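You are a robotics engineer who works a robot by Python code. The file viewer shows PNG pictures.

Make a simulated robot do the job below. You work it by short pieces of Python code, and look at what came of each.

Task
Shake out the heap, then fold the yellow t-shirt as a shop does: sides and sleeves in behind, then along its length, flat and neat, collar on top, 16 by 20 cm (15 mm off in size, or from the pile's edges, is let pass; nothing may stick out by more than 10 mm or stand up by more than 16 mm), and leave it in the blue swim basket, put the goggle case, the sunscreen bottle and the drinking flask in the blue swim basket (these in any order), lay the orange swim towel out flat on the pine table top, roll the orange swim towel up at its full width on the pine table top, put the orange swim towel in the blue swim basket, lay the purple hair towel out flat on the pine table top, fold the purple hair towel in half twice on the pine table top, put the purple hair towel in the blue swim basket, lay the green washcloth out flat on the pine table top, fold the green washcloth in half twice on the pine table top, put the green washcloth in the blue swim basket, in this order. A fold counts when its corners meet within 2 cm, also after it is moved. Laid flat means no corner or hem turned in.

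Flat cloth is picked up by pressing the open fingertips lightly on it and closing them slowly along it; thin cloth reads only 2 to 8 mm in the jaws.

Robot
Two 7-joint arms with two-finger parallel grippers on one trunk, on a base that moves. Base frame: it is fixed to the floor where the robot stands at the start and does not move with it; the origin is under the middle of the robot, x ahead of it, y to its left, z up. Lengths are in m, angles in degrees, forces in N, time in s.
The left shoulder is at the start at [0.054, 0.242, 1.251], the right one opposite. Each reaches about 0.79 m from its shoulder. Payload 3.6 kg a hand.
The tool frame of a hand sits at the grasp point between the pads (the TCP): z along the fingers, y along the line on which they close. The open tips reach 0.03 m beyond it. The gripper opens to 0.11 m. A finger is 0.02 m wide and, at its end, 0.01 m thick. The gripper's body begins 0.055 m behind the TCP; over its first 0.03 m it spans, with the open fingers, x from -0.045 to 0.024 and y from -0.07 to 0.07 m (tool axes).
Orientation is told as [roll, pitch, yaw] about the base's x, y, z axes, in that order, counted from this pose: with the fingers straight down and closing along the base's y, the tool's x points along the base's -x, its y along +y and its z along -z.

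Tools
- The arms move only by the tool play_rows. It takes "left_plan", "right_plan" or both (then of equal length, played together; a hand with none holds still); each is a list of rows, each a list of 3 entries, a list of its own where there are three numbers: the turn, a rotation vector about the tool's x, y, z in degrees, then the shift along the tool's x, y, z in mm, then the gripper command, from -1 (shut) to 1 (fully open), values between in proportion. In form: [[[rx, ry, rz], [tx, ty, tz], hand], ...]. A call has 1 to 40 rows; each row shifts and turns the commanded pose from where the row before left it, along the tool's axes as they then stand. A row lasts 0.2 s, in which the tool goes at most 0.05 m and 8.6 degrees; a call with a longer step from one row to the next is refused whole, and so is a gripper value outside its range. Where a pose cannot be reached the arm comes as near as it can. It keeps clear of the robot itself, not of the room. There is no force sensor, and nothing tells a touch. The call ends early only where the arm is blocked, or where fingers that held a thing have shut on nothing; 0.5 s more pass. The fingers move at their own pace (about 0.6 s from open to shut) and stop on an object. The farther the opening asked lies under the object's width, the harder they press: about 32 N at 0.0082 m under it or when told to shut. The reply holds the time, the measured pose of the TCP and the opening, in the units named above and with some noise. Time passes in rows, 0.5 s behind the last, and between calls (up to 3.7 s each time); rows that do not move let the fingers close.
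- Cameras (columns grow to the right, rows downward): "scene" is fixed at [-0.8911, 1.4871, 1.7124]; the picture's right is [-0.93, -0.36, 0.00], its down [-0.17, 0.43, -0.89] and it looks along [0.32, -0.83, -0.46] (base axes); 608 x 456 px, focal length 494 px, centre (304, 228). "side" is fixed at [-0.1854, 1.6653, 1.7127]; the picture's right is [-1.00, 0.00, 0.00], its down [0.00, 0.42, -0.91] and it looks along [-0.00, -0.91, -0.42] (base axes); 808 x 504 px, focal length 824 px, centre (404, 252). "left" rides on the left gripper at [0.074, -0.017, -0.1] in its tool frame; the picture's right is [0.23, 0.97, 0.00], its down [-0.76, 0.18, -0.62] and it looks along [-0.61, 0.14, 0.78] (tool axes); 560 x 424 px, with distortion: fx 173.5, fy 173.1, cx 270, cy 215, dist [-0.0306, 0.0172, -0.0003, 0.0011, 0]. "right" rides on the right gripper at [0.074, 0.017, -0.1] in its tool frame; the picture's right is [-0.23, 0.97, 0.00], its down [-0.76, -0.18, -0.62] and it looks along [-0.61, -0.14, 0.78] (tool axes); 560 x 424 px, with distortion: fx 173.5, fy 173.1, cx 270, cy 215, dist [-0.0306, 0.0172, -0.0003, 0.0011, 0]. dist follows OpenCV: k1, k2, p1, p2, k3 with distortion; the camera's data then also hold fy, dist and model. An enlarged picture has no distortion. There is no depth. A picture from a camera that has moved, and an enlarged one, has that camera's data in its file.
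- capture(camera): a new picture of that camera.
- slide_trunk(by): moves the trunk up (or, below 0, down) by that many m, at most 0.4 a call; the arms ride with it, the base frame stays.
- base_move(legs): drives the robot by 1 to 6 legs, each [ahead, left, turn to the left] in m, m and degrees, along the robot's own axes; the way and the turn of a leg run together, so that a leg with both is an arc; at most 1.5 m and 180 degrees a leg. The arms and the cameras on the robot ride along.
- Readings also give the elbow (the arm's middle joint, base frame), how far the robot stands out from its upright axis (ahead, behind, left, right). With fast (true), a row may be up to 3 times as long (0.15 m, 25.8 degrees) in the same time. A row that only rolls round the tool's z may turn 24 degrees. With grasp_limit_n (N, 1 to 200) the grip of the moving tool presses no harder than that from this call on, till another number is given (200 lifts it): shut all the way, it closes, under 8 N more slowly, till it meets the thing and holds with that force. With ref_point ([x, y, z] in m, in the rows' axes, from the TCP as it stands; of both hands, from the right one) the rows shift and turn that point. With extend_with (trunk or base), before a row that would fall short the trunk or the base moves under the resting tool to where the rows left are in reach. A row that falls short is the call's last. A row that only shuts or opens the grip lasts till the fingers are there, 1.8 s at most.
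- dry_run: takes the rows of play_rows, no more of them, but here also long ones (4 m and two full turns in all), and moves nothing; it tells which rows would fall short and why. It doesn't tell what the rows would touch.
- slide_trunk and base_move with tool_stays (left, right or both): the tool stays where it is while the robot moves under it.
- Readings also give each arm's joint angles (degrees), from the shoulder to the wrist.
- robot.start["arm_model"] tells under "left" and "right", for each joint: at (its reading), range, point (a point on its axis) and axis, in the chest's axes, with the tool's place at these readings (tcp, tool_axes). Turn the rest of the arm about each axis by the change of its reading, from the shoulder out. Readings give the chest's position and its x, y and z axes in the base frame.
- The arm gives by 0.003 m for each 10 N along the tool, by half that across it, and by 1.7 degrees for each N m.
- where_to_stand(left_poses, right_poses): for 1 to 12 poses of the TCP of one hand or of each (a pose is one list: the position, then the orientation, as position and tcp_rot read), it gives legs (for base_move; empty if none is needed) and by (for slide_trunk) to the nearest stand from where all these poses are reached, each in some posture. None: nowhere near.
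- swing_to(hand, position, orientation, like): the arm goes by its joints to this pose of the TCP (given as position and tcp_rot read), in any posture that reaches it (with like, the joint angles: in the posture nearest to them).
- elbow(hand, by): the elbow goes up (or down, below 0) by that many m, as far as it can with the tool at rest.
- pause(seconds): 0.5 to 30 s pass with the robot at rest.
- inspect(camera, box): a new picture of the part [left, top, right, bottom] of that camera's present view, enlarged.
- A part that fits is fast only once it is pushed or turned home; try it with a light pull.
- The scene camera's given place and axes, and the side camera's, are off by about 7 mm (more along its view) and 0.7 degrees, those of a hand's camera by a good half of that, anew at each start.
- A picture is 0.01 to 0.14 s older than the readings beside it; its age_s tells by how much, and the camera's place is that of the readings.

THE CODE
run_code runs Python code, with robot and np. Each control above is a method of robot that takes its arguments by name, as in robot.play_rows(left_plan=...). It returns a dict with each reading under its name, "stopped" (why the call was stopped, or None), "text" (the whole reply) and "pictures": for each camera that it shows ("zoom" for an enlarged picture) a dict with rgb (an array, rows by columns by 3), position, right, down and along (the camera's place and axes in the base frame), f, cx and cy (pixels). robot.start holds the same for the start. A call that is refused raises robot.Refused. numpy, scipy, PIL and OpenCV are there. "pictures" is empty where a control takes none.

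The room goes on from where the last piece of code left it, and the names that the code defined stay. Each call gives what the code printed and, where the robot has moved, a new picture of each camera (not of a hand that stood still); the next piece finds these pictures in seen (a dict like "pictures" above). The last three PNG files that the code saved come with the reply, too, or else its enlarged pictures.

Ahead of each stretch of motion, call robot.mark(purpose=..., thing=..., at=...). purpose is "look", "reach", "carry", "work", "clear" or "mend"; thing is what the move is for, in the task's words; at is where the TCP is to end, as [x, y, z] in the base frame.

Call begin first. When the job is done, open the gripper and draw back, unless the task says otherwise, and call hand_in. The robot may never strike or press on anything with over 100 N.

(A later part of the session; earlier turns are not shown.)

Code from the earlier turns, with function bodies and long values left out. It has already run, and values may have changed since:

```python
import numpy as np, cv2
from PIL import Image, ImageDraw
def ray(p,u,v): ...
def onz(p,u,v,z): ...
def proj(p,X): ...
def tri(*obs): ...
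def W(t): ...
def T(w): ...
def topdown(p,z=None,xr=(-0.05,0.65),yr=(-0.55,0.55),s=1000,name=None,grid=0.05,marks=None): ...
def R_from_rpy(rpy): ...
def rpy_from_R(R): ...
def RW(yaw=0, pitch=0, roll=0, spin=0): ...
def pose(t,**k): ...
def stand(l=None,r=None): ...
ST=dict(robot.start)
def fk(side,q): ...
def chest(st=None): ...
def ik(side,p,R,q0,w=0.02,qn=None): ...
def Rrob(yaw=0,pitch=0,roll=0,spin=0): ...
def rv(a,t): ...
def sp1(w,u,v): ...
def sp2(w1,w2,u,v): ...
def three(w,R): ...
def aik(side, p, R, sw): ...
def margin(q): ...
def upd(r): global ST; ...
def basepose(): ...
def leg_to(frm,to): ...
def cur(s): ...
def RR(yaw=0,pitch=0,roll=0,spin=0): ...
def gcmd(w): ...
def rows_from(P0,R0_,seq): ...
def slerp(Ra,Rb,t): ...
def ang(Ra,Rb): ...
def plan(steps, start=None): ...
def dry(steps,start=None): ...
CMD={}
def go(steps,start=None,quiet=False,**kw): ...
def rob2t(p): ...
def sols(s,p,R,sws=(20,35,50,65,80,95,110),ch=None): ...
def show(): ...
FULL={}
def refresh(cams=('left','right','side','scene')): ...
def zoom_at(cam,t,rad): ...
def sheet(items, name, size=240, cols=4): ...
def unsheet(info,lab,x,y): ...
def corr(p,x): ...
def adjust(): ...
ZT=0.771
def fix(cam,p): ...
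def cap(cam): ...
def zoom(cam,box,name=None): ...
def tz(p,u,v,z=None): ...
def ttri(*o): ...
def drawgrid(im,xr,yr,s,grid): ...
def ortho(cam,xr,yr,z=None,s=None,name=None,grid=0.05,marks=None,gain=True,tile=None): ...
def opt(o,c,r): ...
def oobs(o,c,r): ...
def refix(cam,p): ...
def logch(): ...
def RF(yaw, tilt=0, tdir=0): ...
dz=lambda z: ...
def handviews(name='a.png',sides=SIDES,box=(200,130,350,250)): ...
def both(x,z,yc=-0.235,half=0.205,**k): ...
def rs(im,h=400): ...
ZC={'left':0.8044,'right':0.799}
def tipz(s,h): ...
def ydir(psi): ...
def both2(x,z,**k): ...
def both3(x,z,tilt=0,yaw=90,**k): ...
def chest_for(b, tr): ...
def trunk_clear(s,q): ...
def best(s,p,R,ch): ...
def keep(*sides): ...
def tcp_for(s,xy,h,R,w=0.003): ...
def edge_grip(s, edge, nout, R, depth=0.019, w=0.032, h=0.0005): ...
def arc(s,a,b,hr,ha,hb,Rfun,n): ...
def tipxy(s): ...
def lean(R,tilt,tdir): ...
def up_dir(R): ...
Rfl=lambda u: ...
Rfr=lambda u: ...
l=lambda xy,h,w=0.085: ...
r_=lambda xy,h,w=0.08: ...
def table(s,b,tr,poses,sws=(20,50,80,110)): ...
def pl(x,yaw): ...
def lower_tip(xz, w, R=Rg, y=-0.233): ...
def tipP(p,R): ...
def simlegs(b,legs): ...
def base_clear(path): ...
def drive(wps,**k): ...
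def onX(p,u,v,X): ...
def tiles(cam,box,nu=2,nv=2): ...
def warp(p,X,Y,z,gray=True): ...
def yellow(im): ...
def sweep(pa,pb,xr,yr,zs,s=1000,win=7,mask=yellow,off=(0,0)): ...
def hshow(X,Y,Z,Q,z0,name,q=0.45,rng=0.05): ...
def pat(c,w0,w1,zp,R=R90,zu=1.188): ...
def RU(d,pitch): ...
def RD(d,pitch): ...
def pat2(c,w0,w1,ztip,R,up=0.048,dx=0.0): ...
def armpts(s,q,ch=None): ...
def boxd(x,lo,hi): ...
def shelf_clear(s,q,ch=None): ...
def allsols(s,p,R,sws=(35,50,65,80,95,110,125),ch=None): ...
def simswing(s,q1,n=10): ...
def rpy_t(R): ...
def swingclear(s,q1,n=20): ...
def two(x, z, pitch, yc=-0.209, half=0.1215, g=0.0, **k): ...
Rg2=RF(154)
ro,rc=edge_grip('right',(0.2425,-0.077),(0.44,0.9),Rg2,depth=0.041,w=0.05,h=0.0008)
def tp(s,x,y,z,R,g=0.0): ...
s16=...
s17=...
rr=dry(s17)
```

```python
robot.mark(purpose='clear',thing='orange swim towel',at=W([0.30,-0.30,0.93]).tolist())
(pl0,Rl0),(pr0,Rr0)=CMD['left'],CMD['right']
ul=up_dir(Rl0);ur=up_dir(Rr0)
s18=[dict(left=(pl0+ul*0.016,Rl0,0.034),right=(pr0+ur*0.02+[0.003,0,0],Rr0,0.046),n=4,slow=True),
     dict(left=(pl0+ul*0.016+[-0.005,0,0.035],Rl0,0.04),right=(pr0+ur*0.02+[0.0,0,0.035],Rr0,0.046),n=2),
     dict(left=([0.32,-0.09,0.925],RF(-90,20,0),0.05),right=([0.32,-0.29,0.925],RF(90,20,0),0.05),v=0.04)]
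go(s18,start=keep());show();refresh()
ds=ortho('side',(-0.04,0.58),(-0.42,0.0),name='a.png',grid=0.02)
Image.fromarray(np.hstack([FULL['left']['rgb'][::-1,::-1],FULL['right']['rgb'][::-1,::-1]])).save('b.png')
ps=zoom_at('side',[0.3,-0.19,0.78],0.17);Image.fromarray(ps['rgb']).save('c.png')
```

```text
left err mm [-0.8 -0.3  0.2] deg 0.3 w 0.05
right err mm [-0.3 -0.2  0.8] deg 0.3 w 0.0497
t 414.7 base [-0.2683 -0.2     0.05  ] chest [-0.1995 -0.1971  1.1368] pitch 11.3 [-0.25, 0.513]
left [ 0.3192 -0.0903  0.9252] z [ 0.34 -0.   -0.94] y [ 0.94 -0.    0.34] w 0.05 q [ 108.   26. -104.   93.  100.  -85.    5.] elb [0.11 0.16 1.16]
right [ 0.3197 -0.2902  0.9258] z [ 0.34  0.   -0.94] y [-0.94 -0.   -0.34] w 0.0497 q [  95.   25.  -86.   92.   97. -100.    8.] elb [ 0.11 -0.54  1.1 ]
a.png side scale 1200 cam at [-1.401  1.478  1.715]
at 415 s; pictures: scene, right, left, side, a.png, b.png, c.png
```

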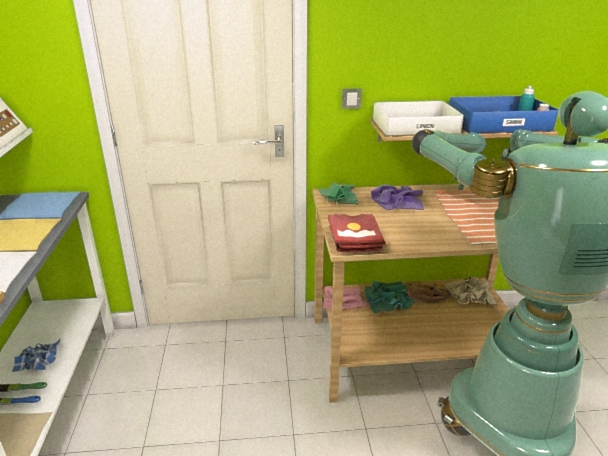

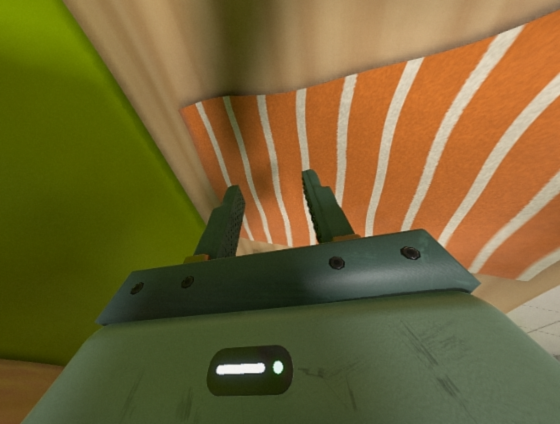

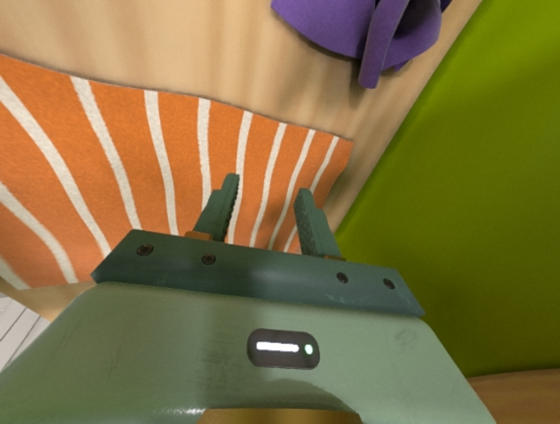

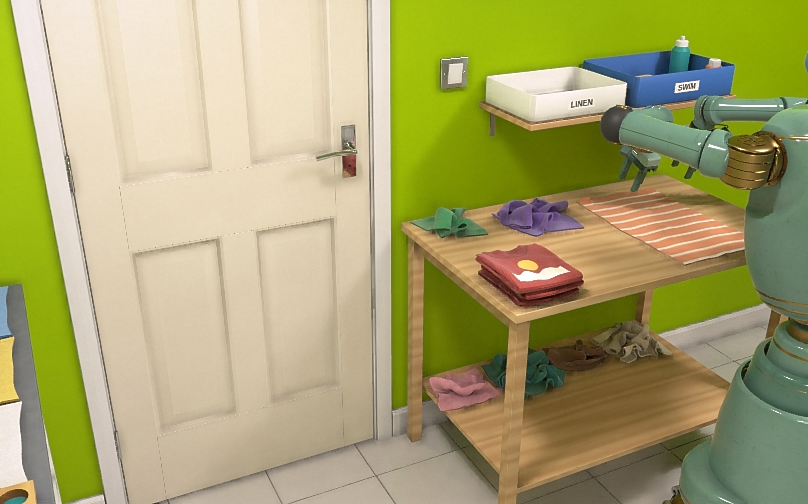

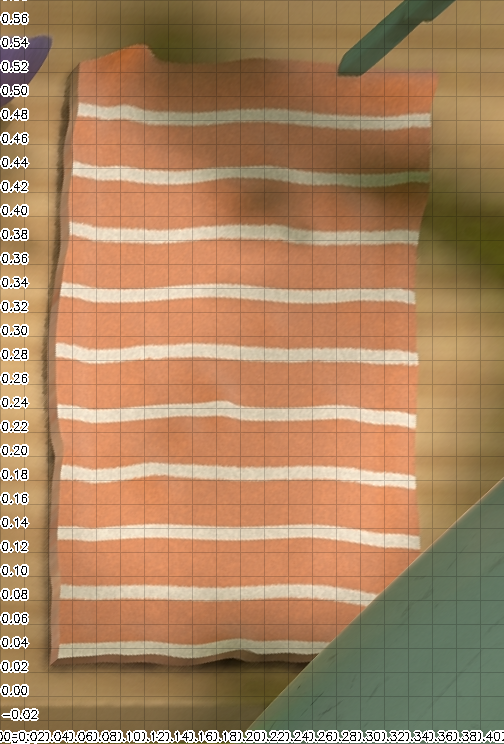

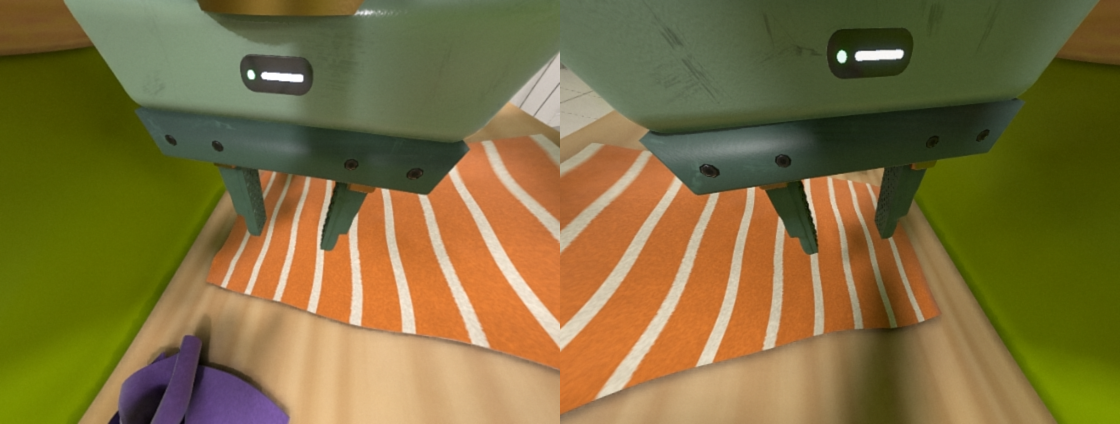

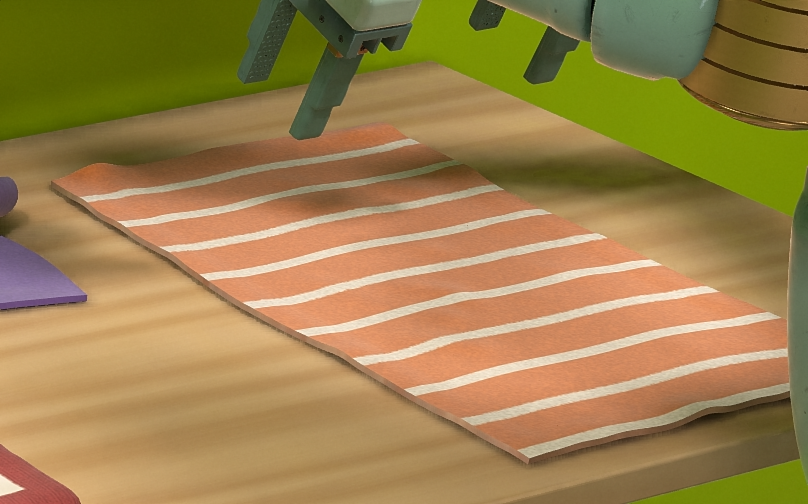

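```python
YC=-0.188;HALF=0.088
def RH(x,z,pitch,w,ref=0,g=None,dxl=0.0,**k):
    # both hands; (x,z) = tip of the front pad (ref=+1), rear pad (ref=-1) or their middle; z is height above the table
    out={}
    for s,yaw,sg in(('left',-90,1),('right',90,-1)):
        R=RF(yaw,pitch,0);f=np.array([np.cos(np.radians(pitch)),0,np.sin(np.radians(pitch))])
        p=np.array([x+dxl*sg,YC+sg*HALF,ZC[s]-0.03+z])-R[:,2]*0.03-f*ref*w/2
        out[s]=(p,R,w if g is None else g)
    return dict(**out,**k)
robot.mark(purpose='reach',thing='orange swim towel',at=W([0.045,YC-HALF,0.80]).tolist())
s19=[RH(0.068,0.05,0,0.048,ref=1,v=0.045)]
test=[RH(0.068,0.001,0,0.048,ref=1),RH(0.068,0.001,0,0.005,ref=1),RH(0.09,0.03,-15,0.005,ref=1),RH(0.135,0.014,-38,0.005,ref=1),RH(0.19,0.014,-38,0.03,ref=1)]
rr=dry(s19+test)
if 'every row' in rr['text']:
    go(s19);show();refresh()
    dl=ortho('left',(0.0,0.16),(-0.2,0.0),name='a.png',grid=0.02,tile=1)
    dr=ortho('right',(0.0,0.16),(-0.38,-0.18),name='b.png',grid=0.02,tile=1)
```

```text
dry(17 rows): every row is in reach
left err mm [-0.1 -1.4 -0.5] deg 0.4 w 0.0472
right err mm [-0.3 -0.4 -0.1] deg 0.3 w 0.0468
t 416.7 base [-0.2683 -0.2     0.05  ] chest [-0.1994 -0.1972  1.1377] pitch 11.3 [-0.25, 0.513]
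left [ 0.0439 -0.1014  0.8539] z [ 0.  0. -1.] y [1.   0.01 0.  ] w 0.0472 q [ 105.   28. -114.  136.  100.  -86.   45.] elb [0.11 0.16 1.14]
right [ 0.0437 -0.2764  0.8489] z [ 0. -0. -1.] y [-1. -0. -0.] w 0.0468 q [  90.   27. -101.  133.  104. -103.   50.] elb [ 0.1  -0.56  1.07]
a.png left scale 5000 cam at [ 0.026 -0.025  0.949]
b.png right scale 5000 cam at [ 0.029 -0.347  0.947]
at 417 s; pictures: scene, right, left, side, a.png, b.png
```

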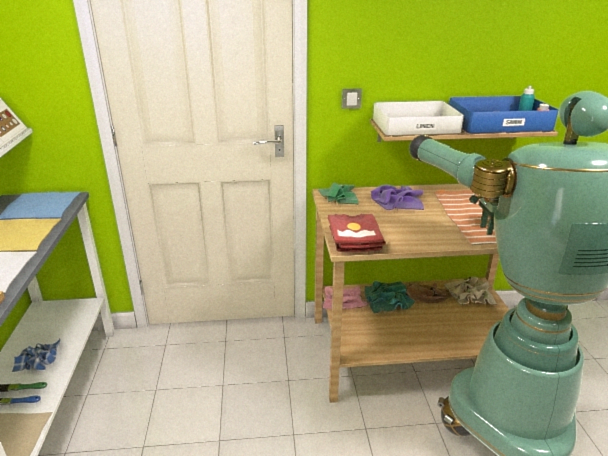

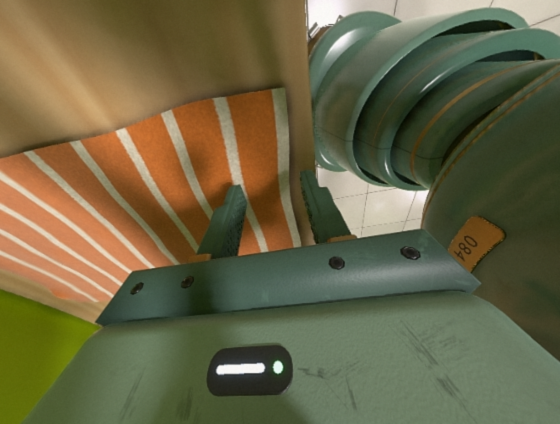

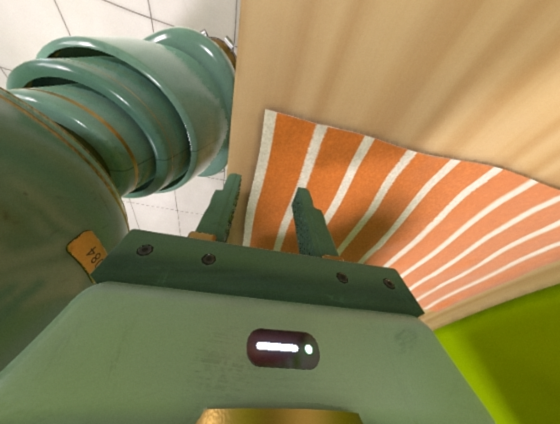

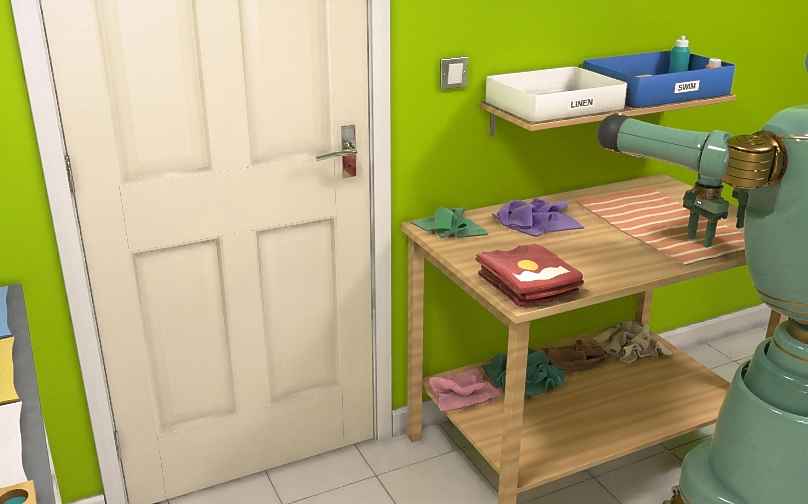

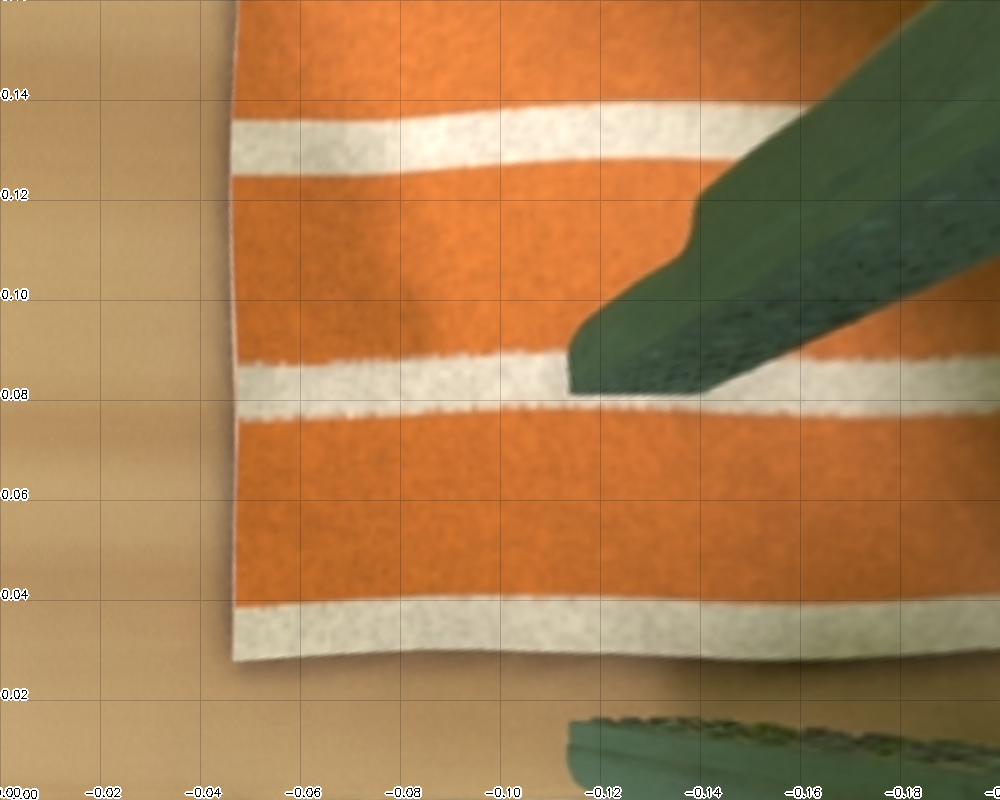

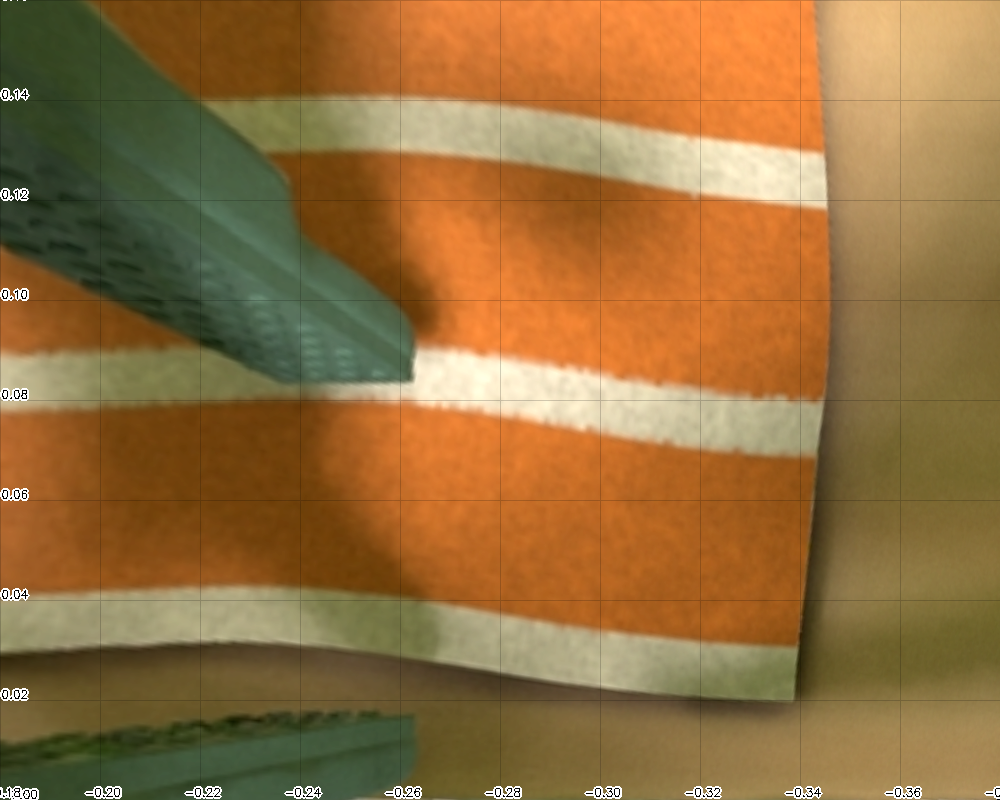

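```python
YC=-0.194
def prof(tag='',c=(0.1,0.02)):
    refresh()
    a=zoom('left',[190,70,370,205])['rgb'][::-1,::-1];b=zoom('right',[180,70,360,205])['rgb'][::-1,::-1]
    Image.fromarray(np.hstack([a,b])).save('a.png')
    p=zoom_at('side',[c[0],YC+0.07,ZT+c[1]],0.095);Image.fromarray(p['rgb']).save('b.png');return p
go([RH(0.066,0.0008,0,0.048,ref=1,dxl=0.002,v=0.017)])
robot.mark(purpose='work',thing='orange swim towel',at=W([0.15,YC-HALF,0.81]).tolist())
go([RH(0.066,0.0008,0,0.005,ref=1,g=0.0,dxl=0.002,n=8,slow=True),RH(0.066,0.003,0,0.005,ref=1,g=0.0,dxl=0.002,n=2)],start=keep())
if min(ST['left_gripper_width'],ST['right_gripper_width'])>0.002:
    go([RH(0.072,0.022,-10,0.005,ref=1,g=0.0,dxl=0.002,n=2),RH(0.098,0.034,-24,0.005,ref=1,g=0.0,dxl=0.002,n=2),RH(0.124,0.026,-35,0.005,ref=1,g=0.0,dxl=0.001,n=2),RH(0.134,0.016,-38,0.005,ref=1,g=0.0,dxl=0.001,n=2)],start=keep())
ps=prof(c=(0.11,0.02))
```

```text
left err mm [0.1 0.4 0.9] deg 0.4 w 0.0472
right err mm [-0.1  1.   2.1] deg 0.2 w 0.0464
left err mm [ 0.5  1.1 -0.2] deg 0.4 w 0.0065
right err mm [0.3 1.  0.2] deg 0.2 w 0.0043
left err mm [ 0.4  0.1 -0.1] deg 0.2 w 0.004
right err mm [-0.1  0.1 -0.5] deg 0.3 w 0.0043
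at 423 s; pictures: scene, right, left, side, a.png, b.png
```

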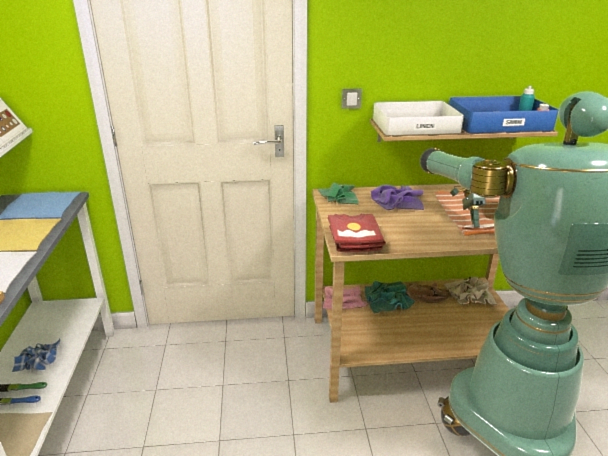

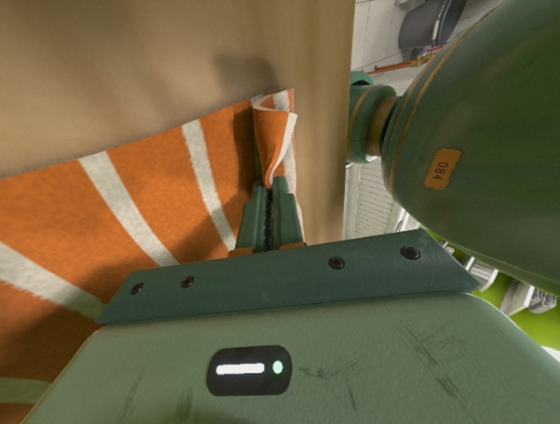

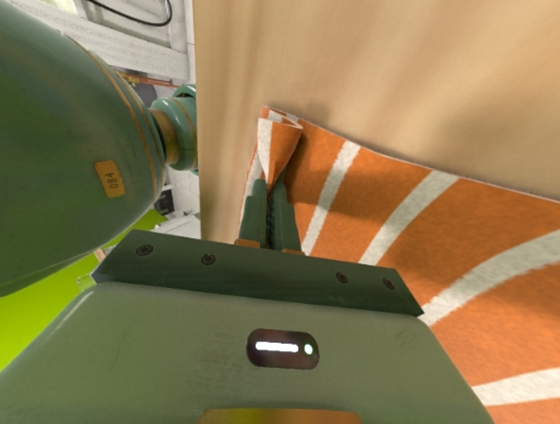

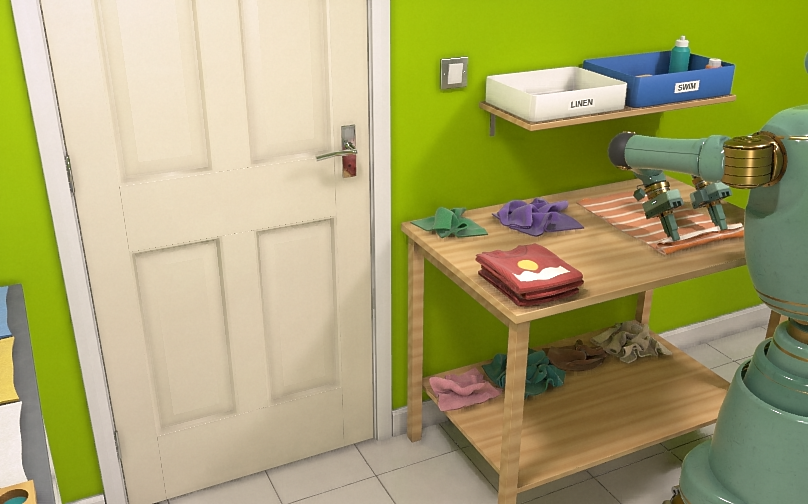

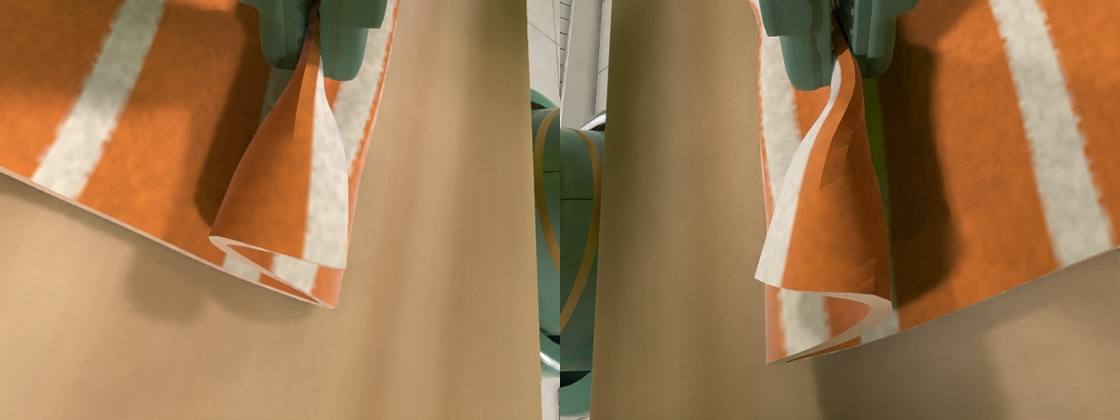

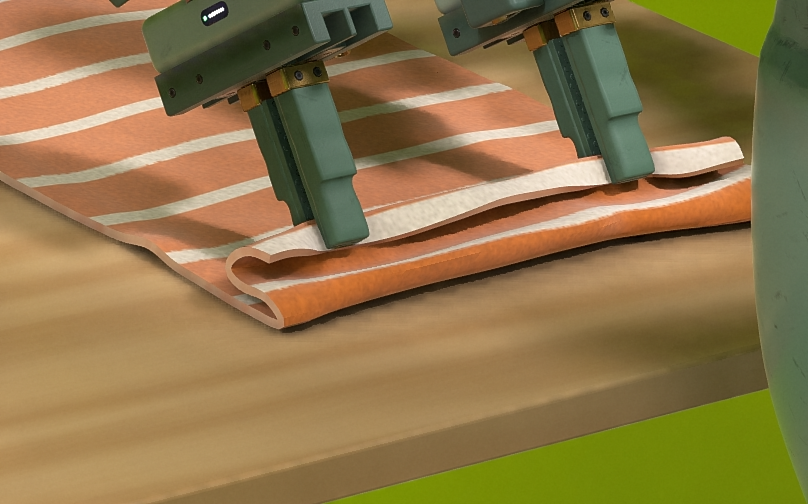

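```python
go([RH(0.134,0.015,-38,0.036,ref=1,dxl=0.001,n=4,slow=True),RH(0.172,0.013,-34,0.036,ref=1,n=3),RH(0.18,0.045,-22,0.04,ref=1,n=2)],start=keep())
ps=prof(c=(0.12,0.015))
```

```text
left err mm [ 0.5 -0.1 -0.7] deg 0.2 w 0.04
right err mm [ 0.7 -0.  -1.1] deg 0.5 w 0.0403
at 425 s; pictures: scene, right, left, side, a.png, b.png
```

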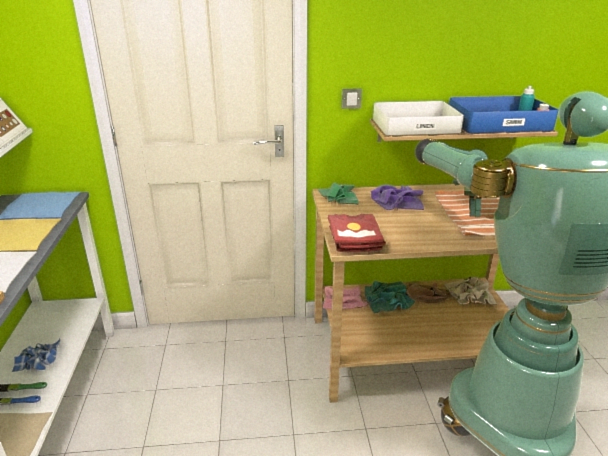

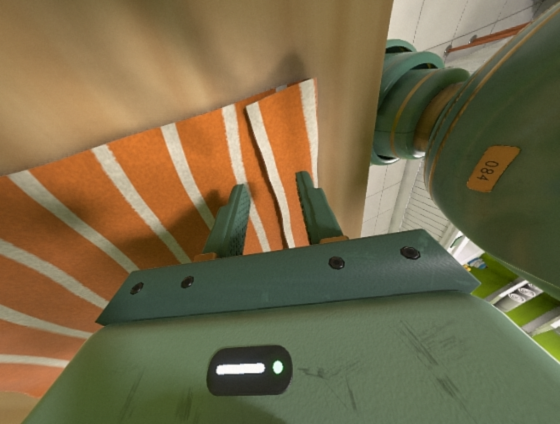

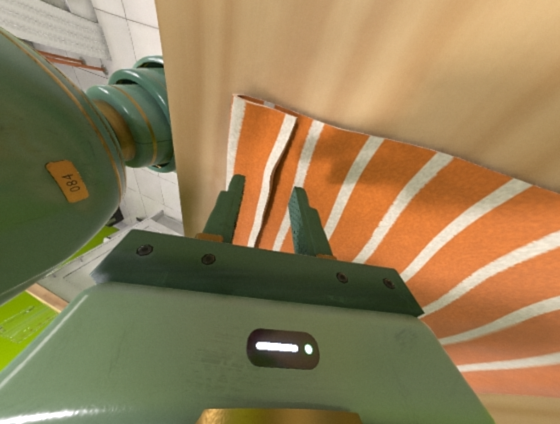

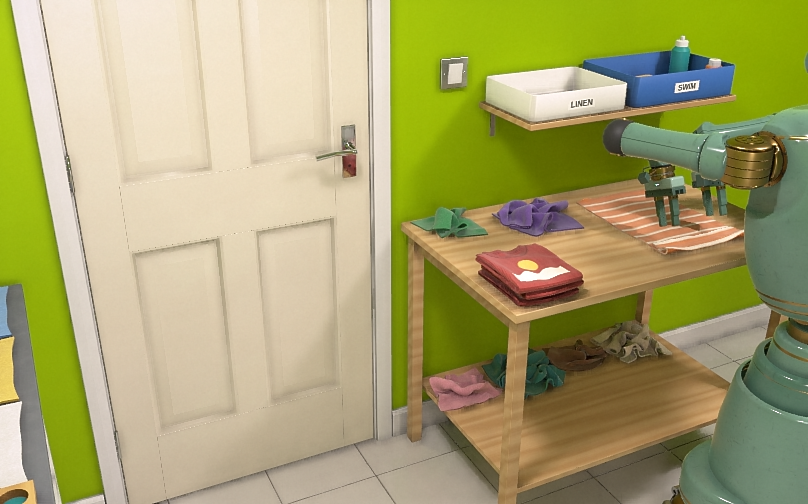

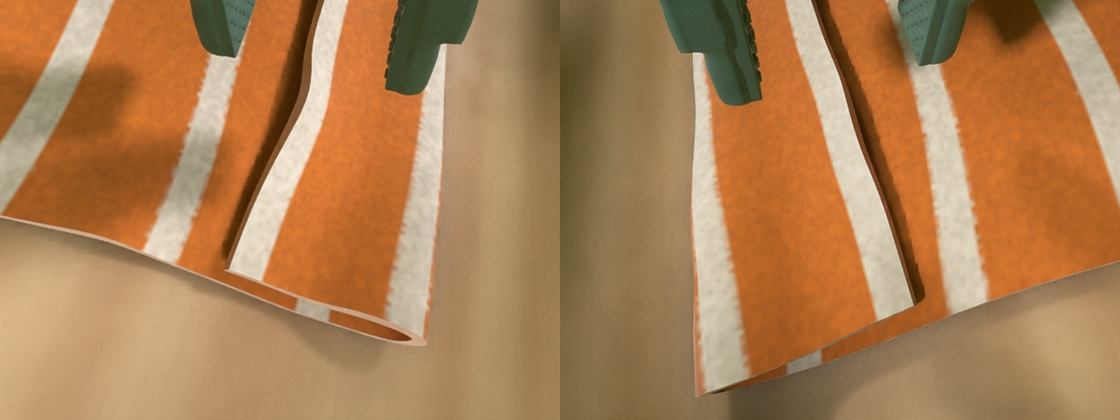

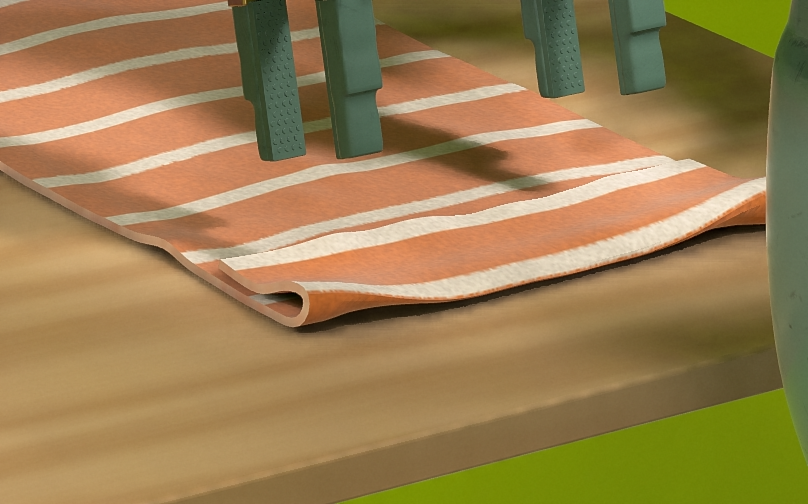

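```python
def o2(xr,z,name='c.png'):
    a=ortho('left',xr,(YC,YC+0.17),z=ZT+z,s=3000,grid=0,tile=1)['im'];b=ortho('right',xr,(YC-0.17,YC),z=ZT+z,s=3000,grid=0,tile=1)['im']
    im=drawgrid(np.hstack([a,b]),xr,(YC-0.17,YC+0.17),3000,0.02)
    for sg in(1,-1): x=int((0.17-sg*HALF)*3000);cv2.line(im,(x,0),(x,im.shape[0]),(0,255,255),1)
    Image.fromarray(im).save(name)
o2((0.04,0.24),0.008)
```

```text
None left scale 3000 cam at [ 0.195 -0.03   0.948]
None right scale 3000 cam at [ 0.195 -0.352  0.945]
at 425 s; pictures: c.png
```

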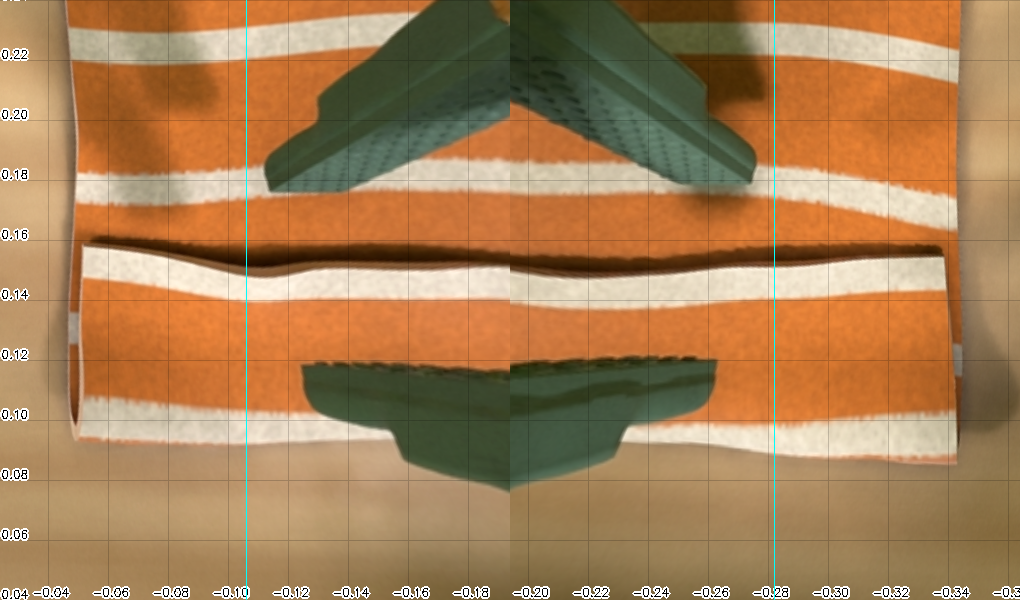

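```python
go([RH(0.164,0.035,2.5,0.08,ref=1,n=4),RH(0.164,0.0055,2.5,0.08,ref=1,v=0.012),RH(0.124,0.0052,5,0.03,ref=1,n=7,slow=True)])
ps=prof(c=(0.11,0.02))
```

```text
left err mm [0.5 0.7 0.9] deg 0.2 w 0.0284
right err mm [ 0.1 -0.4  0.7] deg 0.5 w 0.0292
at 428 s; pictures: scene, right, left, side, a.png, b.png
```

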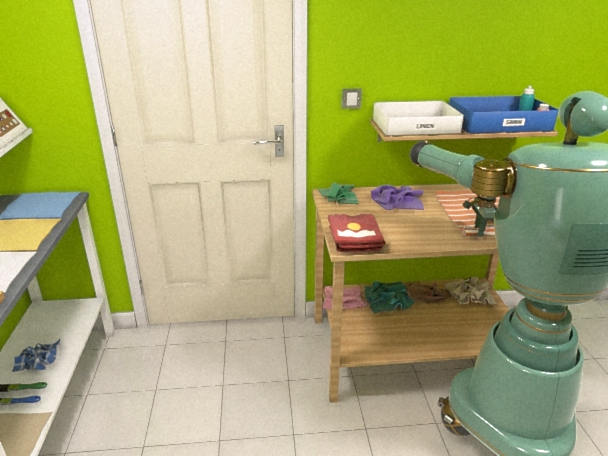

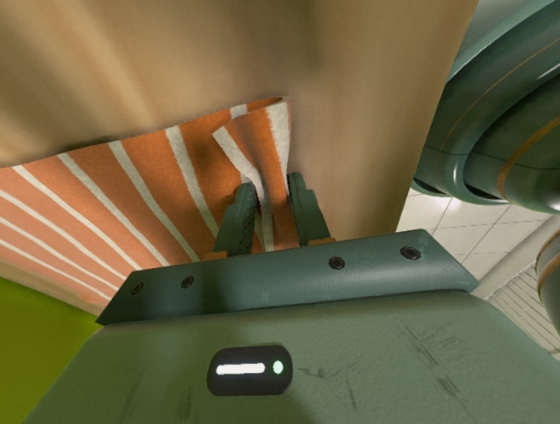

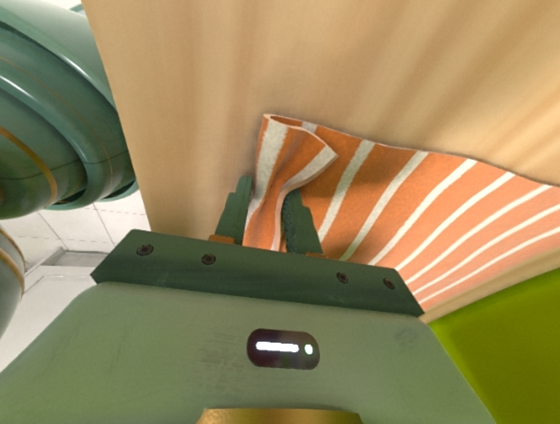

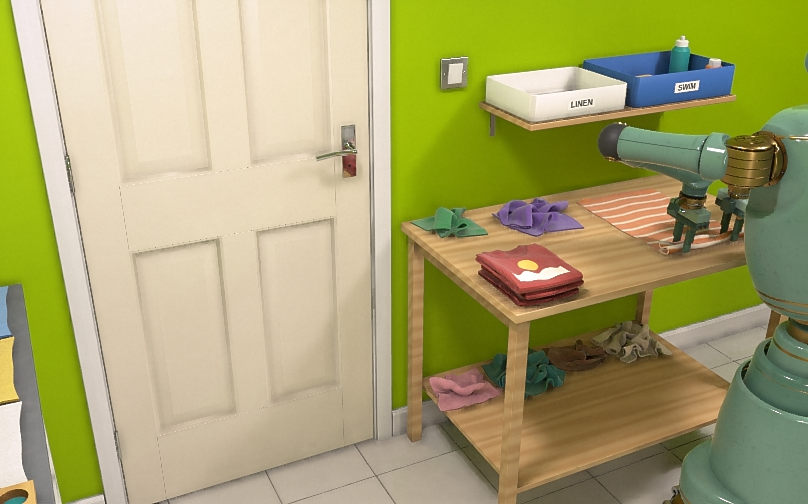

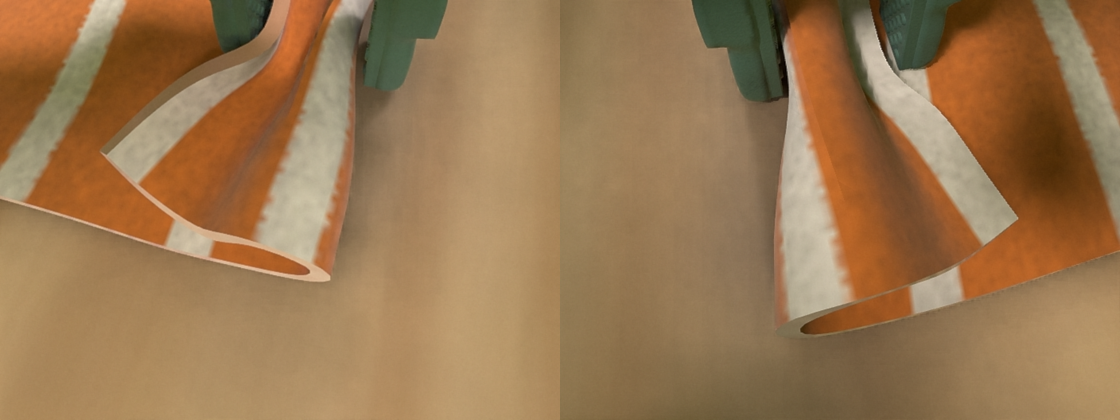

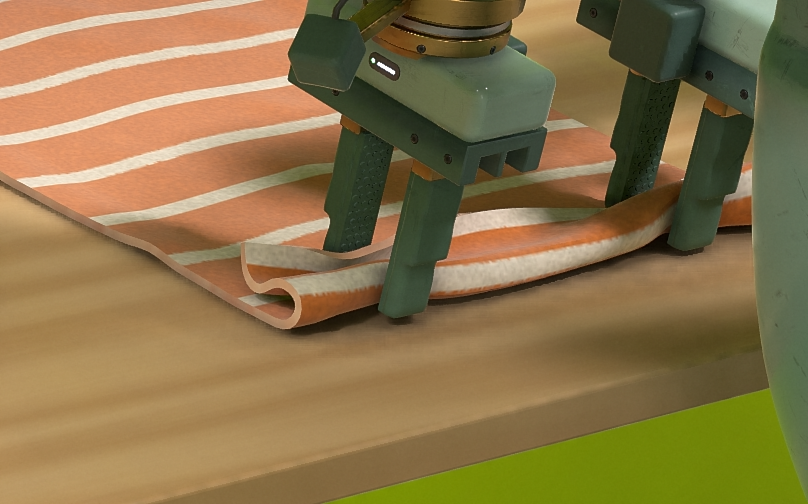

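```python
s20=[RH(0.124,0.0052,5,0.011,ref=1,g=0.010,n=4,slow=True),RH(0.126,0.012,-12,0.011,ref=1,g=0.010,n=2),RH(0.131,0.015,-32,0.011,ref=1,g=0.010,n=3),RH(0.138,0.0135,-50,0.011,ref=1,g=0.010,n=3)]
rr=dry(s20)
if 'every row' in rr['text']:
    go(s20,start=keep());show()
    ps=prof(c=(0.13,0.02))
```

```text
dry(13 rows): every row is in reach
STOPPED: stopped in row 13 (left hand): the held thing left the tool; the commanded pose is now the measured one
clock: 431.2
left_position: [-0.9156, -0.4284, 0.814]
left_tcp_rot: [-47.3, 0.1, -154.0]
left_gripper_width: 0.0101
left_joint angles: [88.5, 14.4, -106.3, 67.1, 163.9, -120.0, 0.9]
left_elbow: [-0.75, -0.3081, 1.0561]
right_position: [-1.0723, -0.5064, 0.8083]
right_tcp_rot: [46.9, -0.1, 26.5]
right_gripper_width: 0.0148
right_joint angles: [85.5, 13.6, -101.9, 65.7, 161.5, -122.8, 3.4]
right_elbow: [-1.2719, -0.5609, 1.0429]
left joints allow a turn about the tool's z of: [200.0, -170.0]
right joints allow a turn about the tool's z of: [170.0, -210.0]
trunk travel left (down, up): [-0.25, 0.513]
robot x, y, heading: [-1.1862, -0.09, -63.7]
stands out: [0.61, 0.32, 0.37, 0.36]
chest position: [-1.1528, -0.1508, 1.1366]
chest axes: [[0.4321, -0.8801, -0.1966], [0.8977, 0.4407, 0.0], [0.0866, -0.1765, 0.9805]]
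stopped in row 13 (left hand): the held thing left the tool; the commanded pose is now the measured one
left err mm [-2.6 -1.   2.6] deg 2.7 w 0.0101
right err mm [-1.9 -0.   2.3] deg 3.1 w 0.0148
t 431.2 base [-0.2683 -0.2     0.05  ] chest [-0.199  -0.197   1.1366] pitch 11.3 [-0.25, 0.513]
left [ 0.1549 -0.107   0.814 ] z [-0.73  0.   -0.68] y [ 0.68 -0.   -0.73] w 0.0101 q [  88.   14. -106.   67.  164. -120.    1.] elb [0.12 0.09 1.06]
right [ 0.1555 -0.282   0.8083] z [-0.73 -0.   -0.68] y [-0.68 -0.    0.73] w 0.0148 q [  86.   14. -102.   66.  162. -123.    3.] elb [ 0.12 -0.49  1.04]
at 431 s; pictures: scene, right, left, side, a.png, b.png
```

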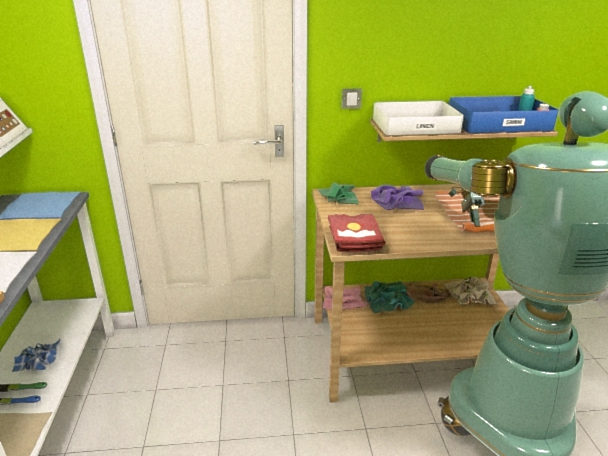

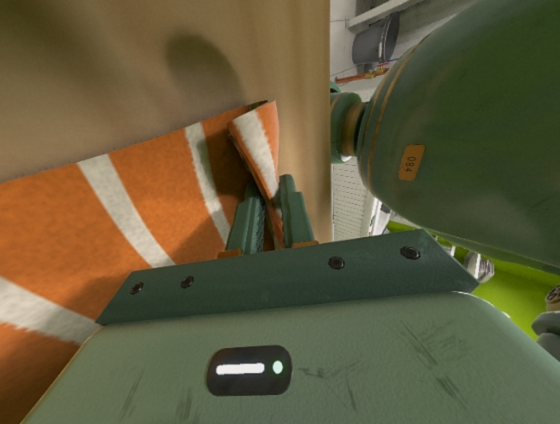

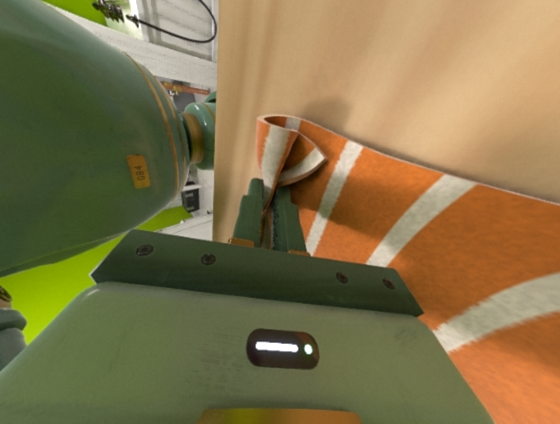

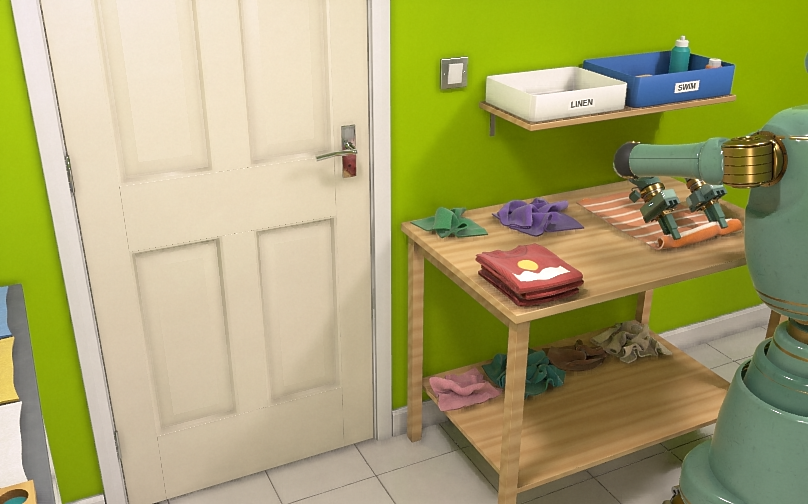

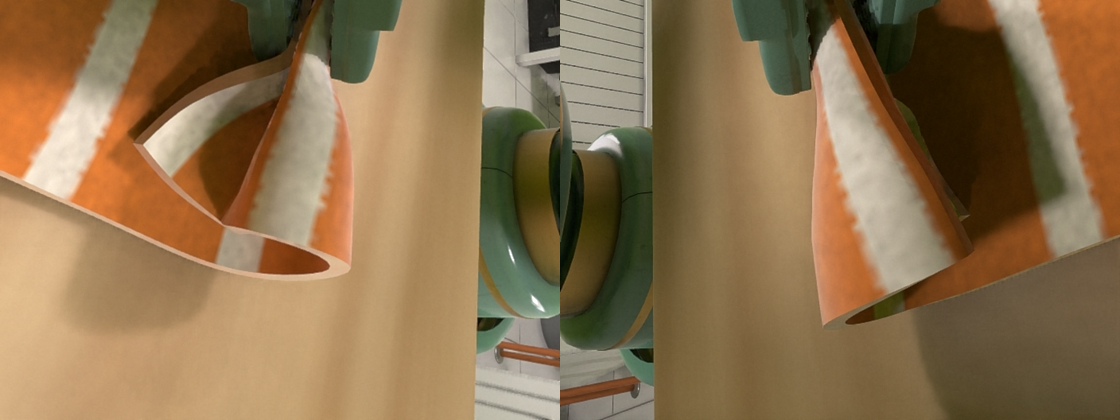

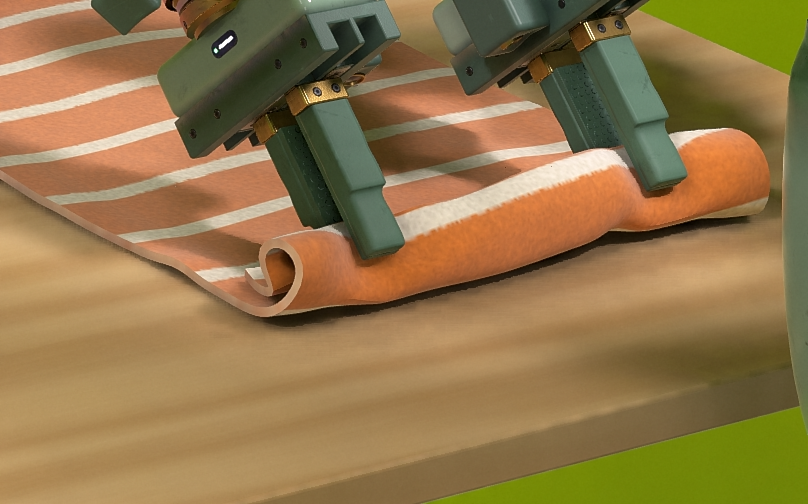

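```python
CMD['left']=cur('left');CMD['right']=cur('right')
s21=[RH(0.140,0.0155,-45,0.011,ref=1,g=0.0,n=3),RH(0.158,0.016,-42,0.010,ref=1,g=0.0,n=3),RH(0.168,0.0135,-40,0.010,ref=1,g=0.0,n=2)]
rr=dry(s21)
if 'every row' in rr['text']:
    go(s21,grasp_limit_n=10);show()
    ps=prof(c=(0.14,0.02))
```

```text
dry(8 rows): every row is in reach
left err mm [-0.1  0.2  0.2] deg 0.2 w 0.0076
right err mm [-0.1  0.5  0. ] deg 0.3 w 0.0158
t 433.2 base [-0.2683 -0.2     0.05  ] chest [-0.1989 -0.197   1.1366] pitch 11.3 [-0.25, 0.513]
left [ 0.1833 -0.1058  0.8143] z [-0.64 -0.   -0.77] y [ 0.77  0.   -0.64] w 0.0076 q [  89.   14. -104.   66.  157. -117.   -1.] elb [0.12 0.09 1.06]
right [ 0.1833 -0.2815  0.8087] z [-0.64 -0.   -0.77] y [-0.77  0.    0.64] w 0.0158 q [  86.   13. -100.   64.  154. -120.    1.] elb [ 0.12 -0.48  1.05]
at 433 s; pictures: scene, right, left, side, a.png, b.png
```

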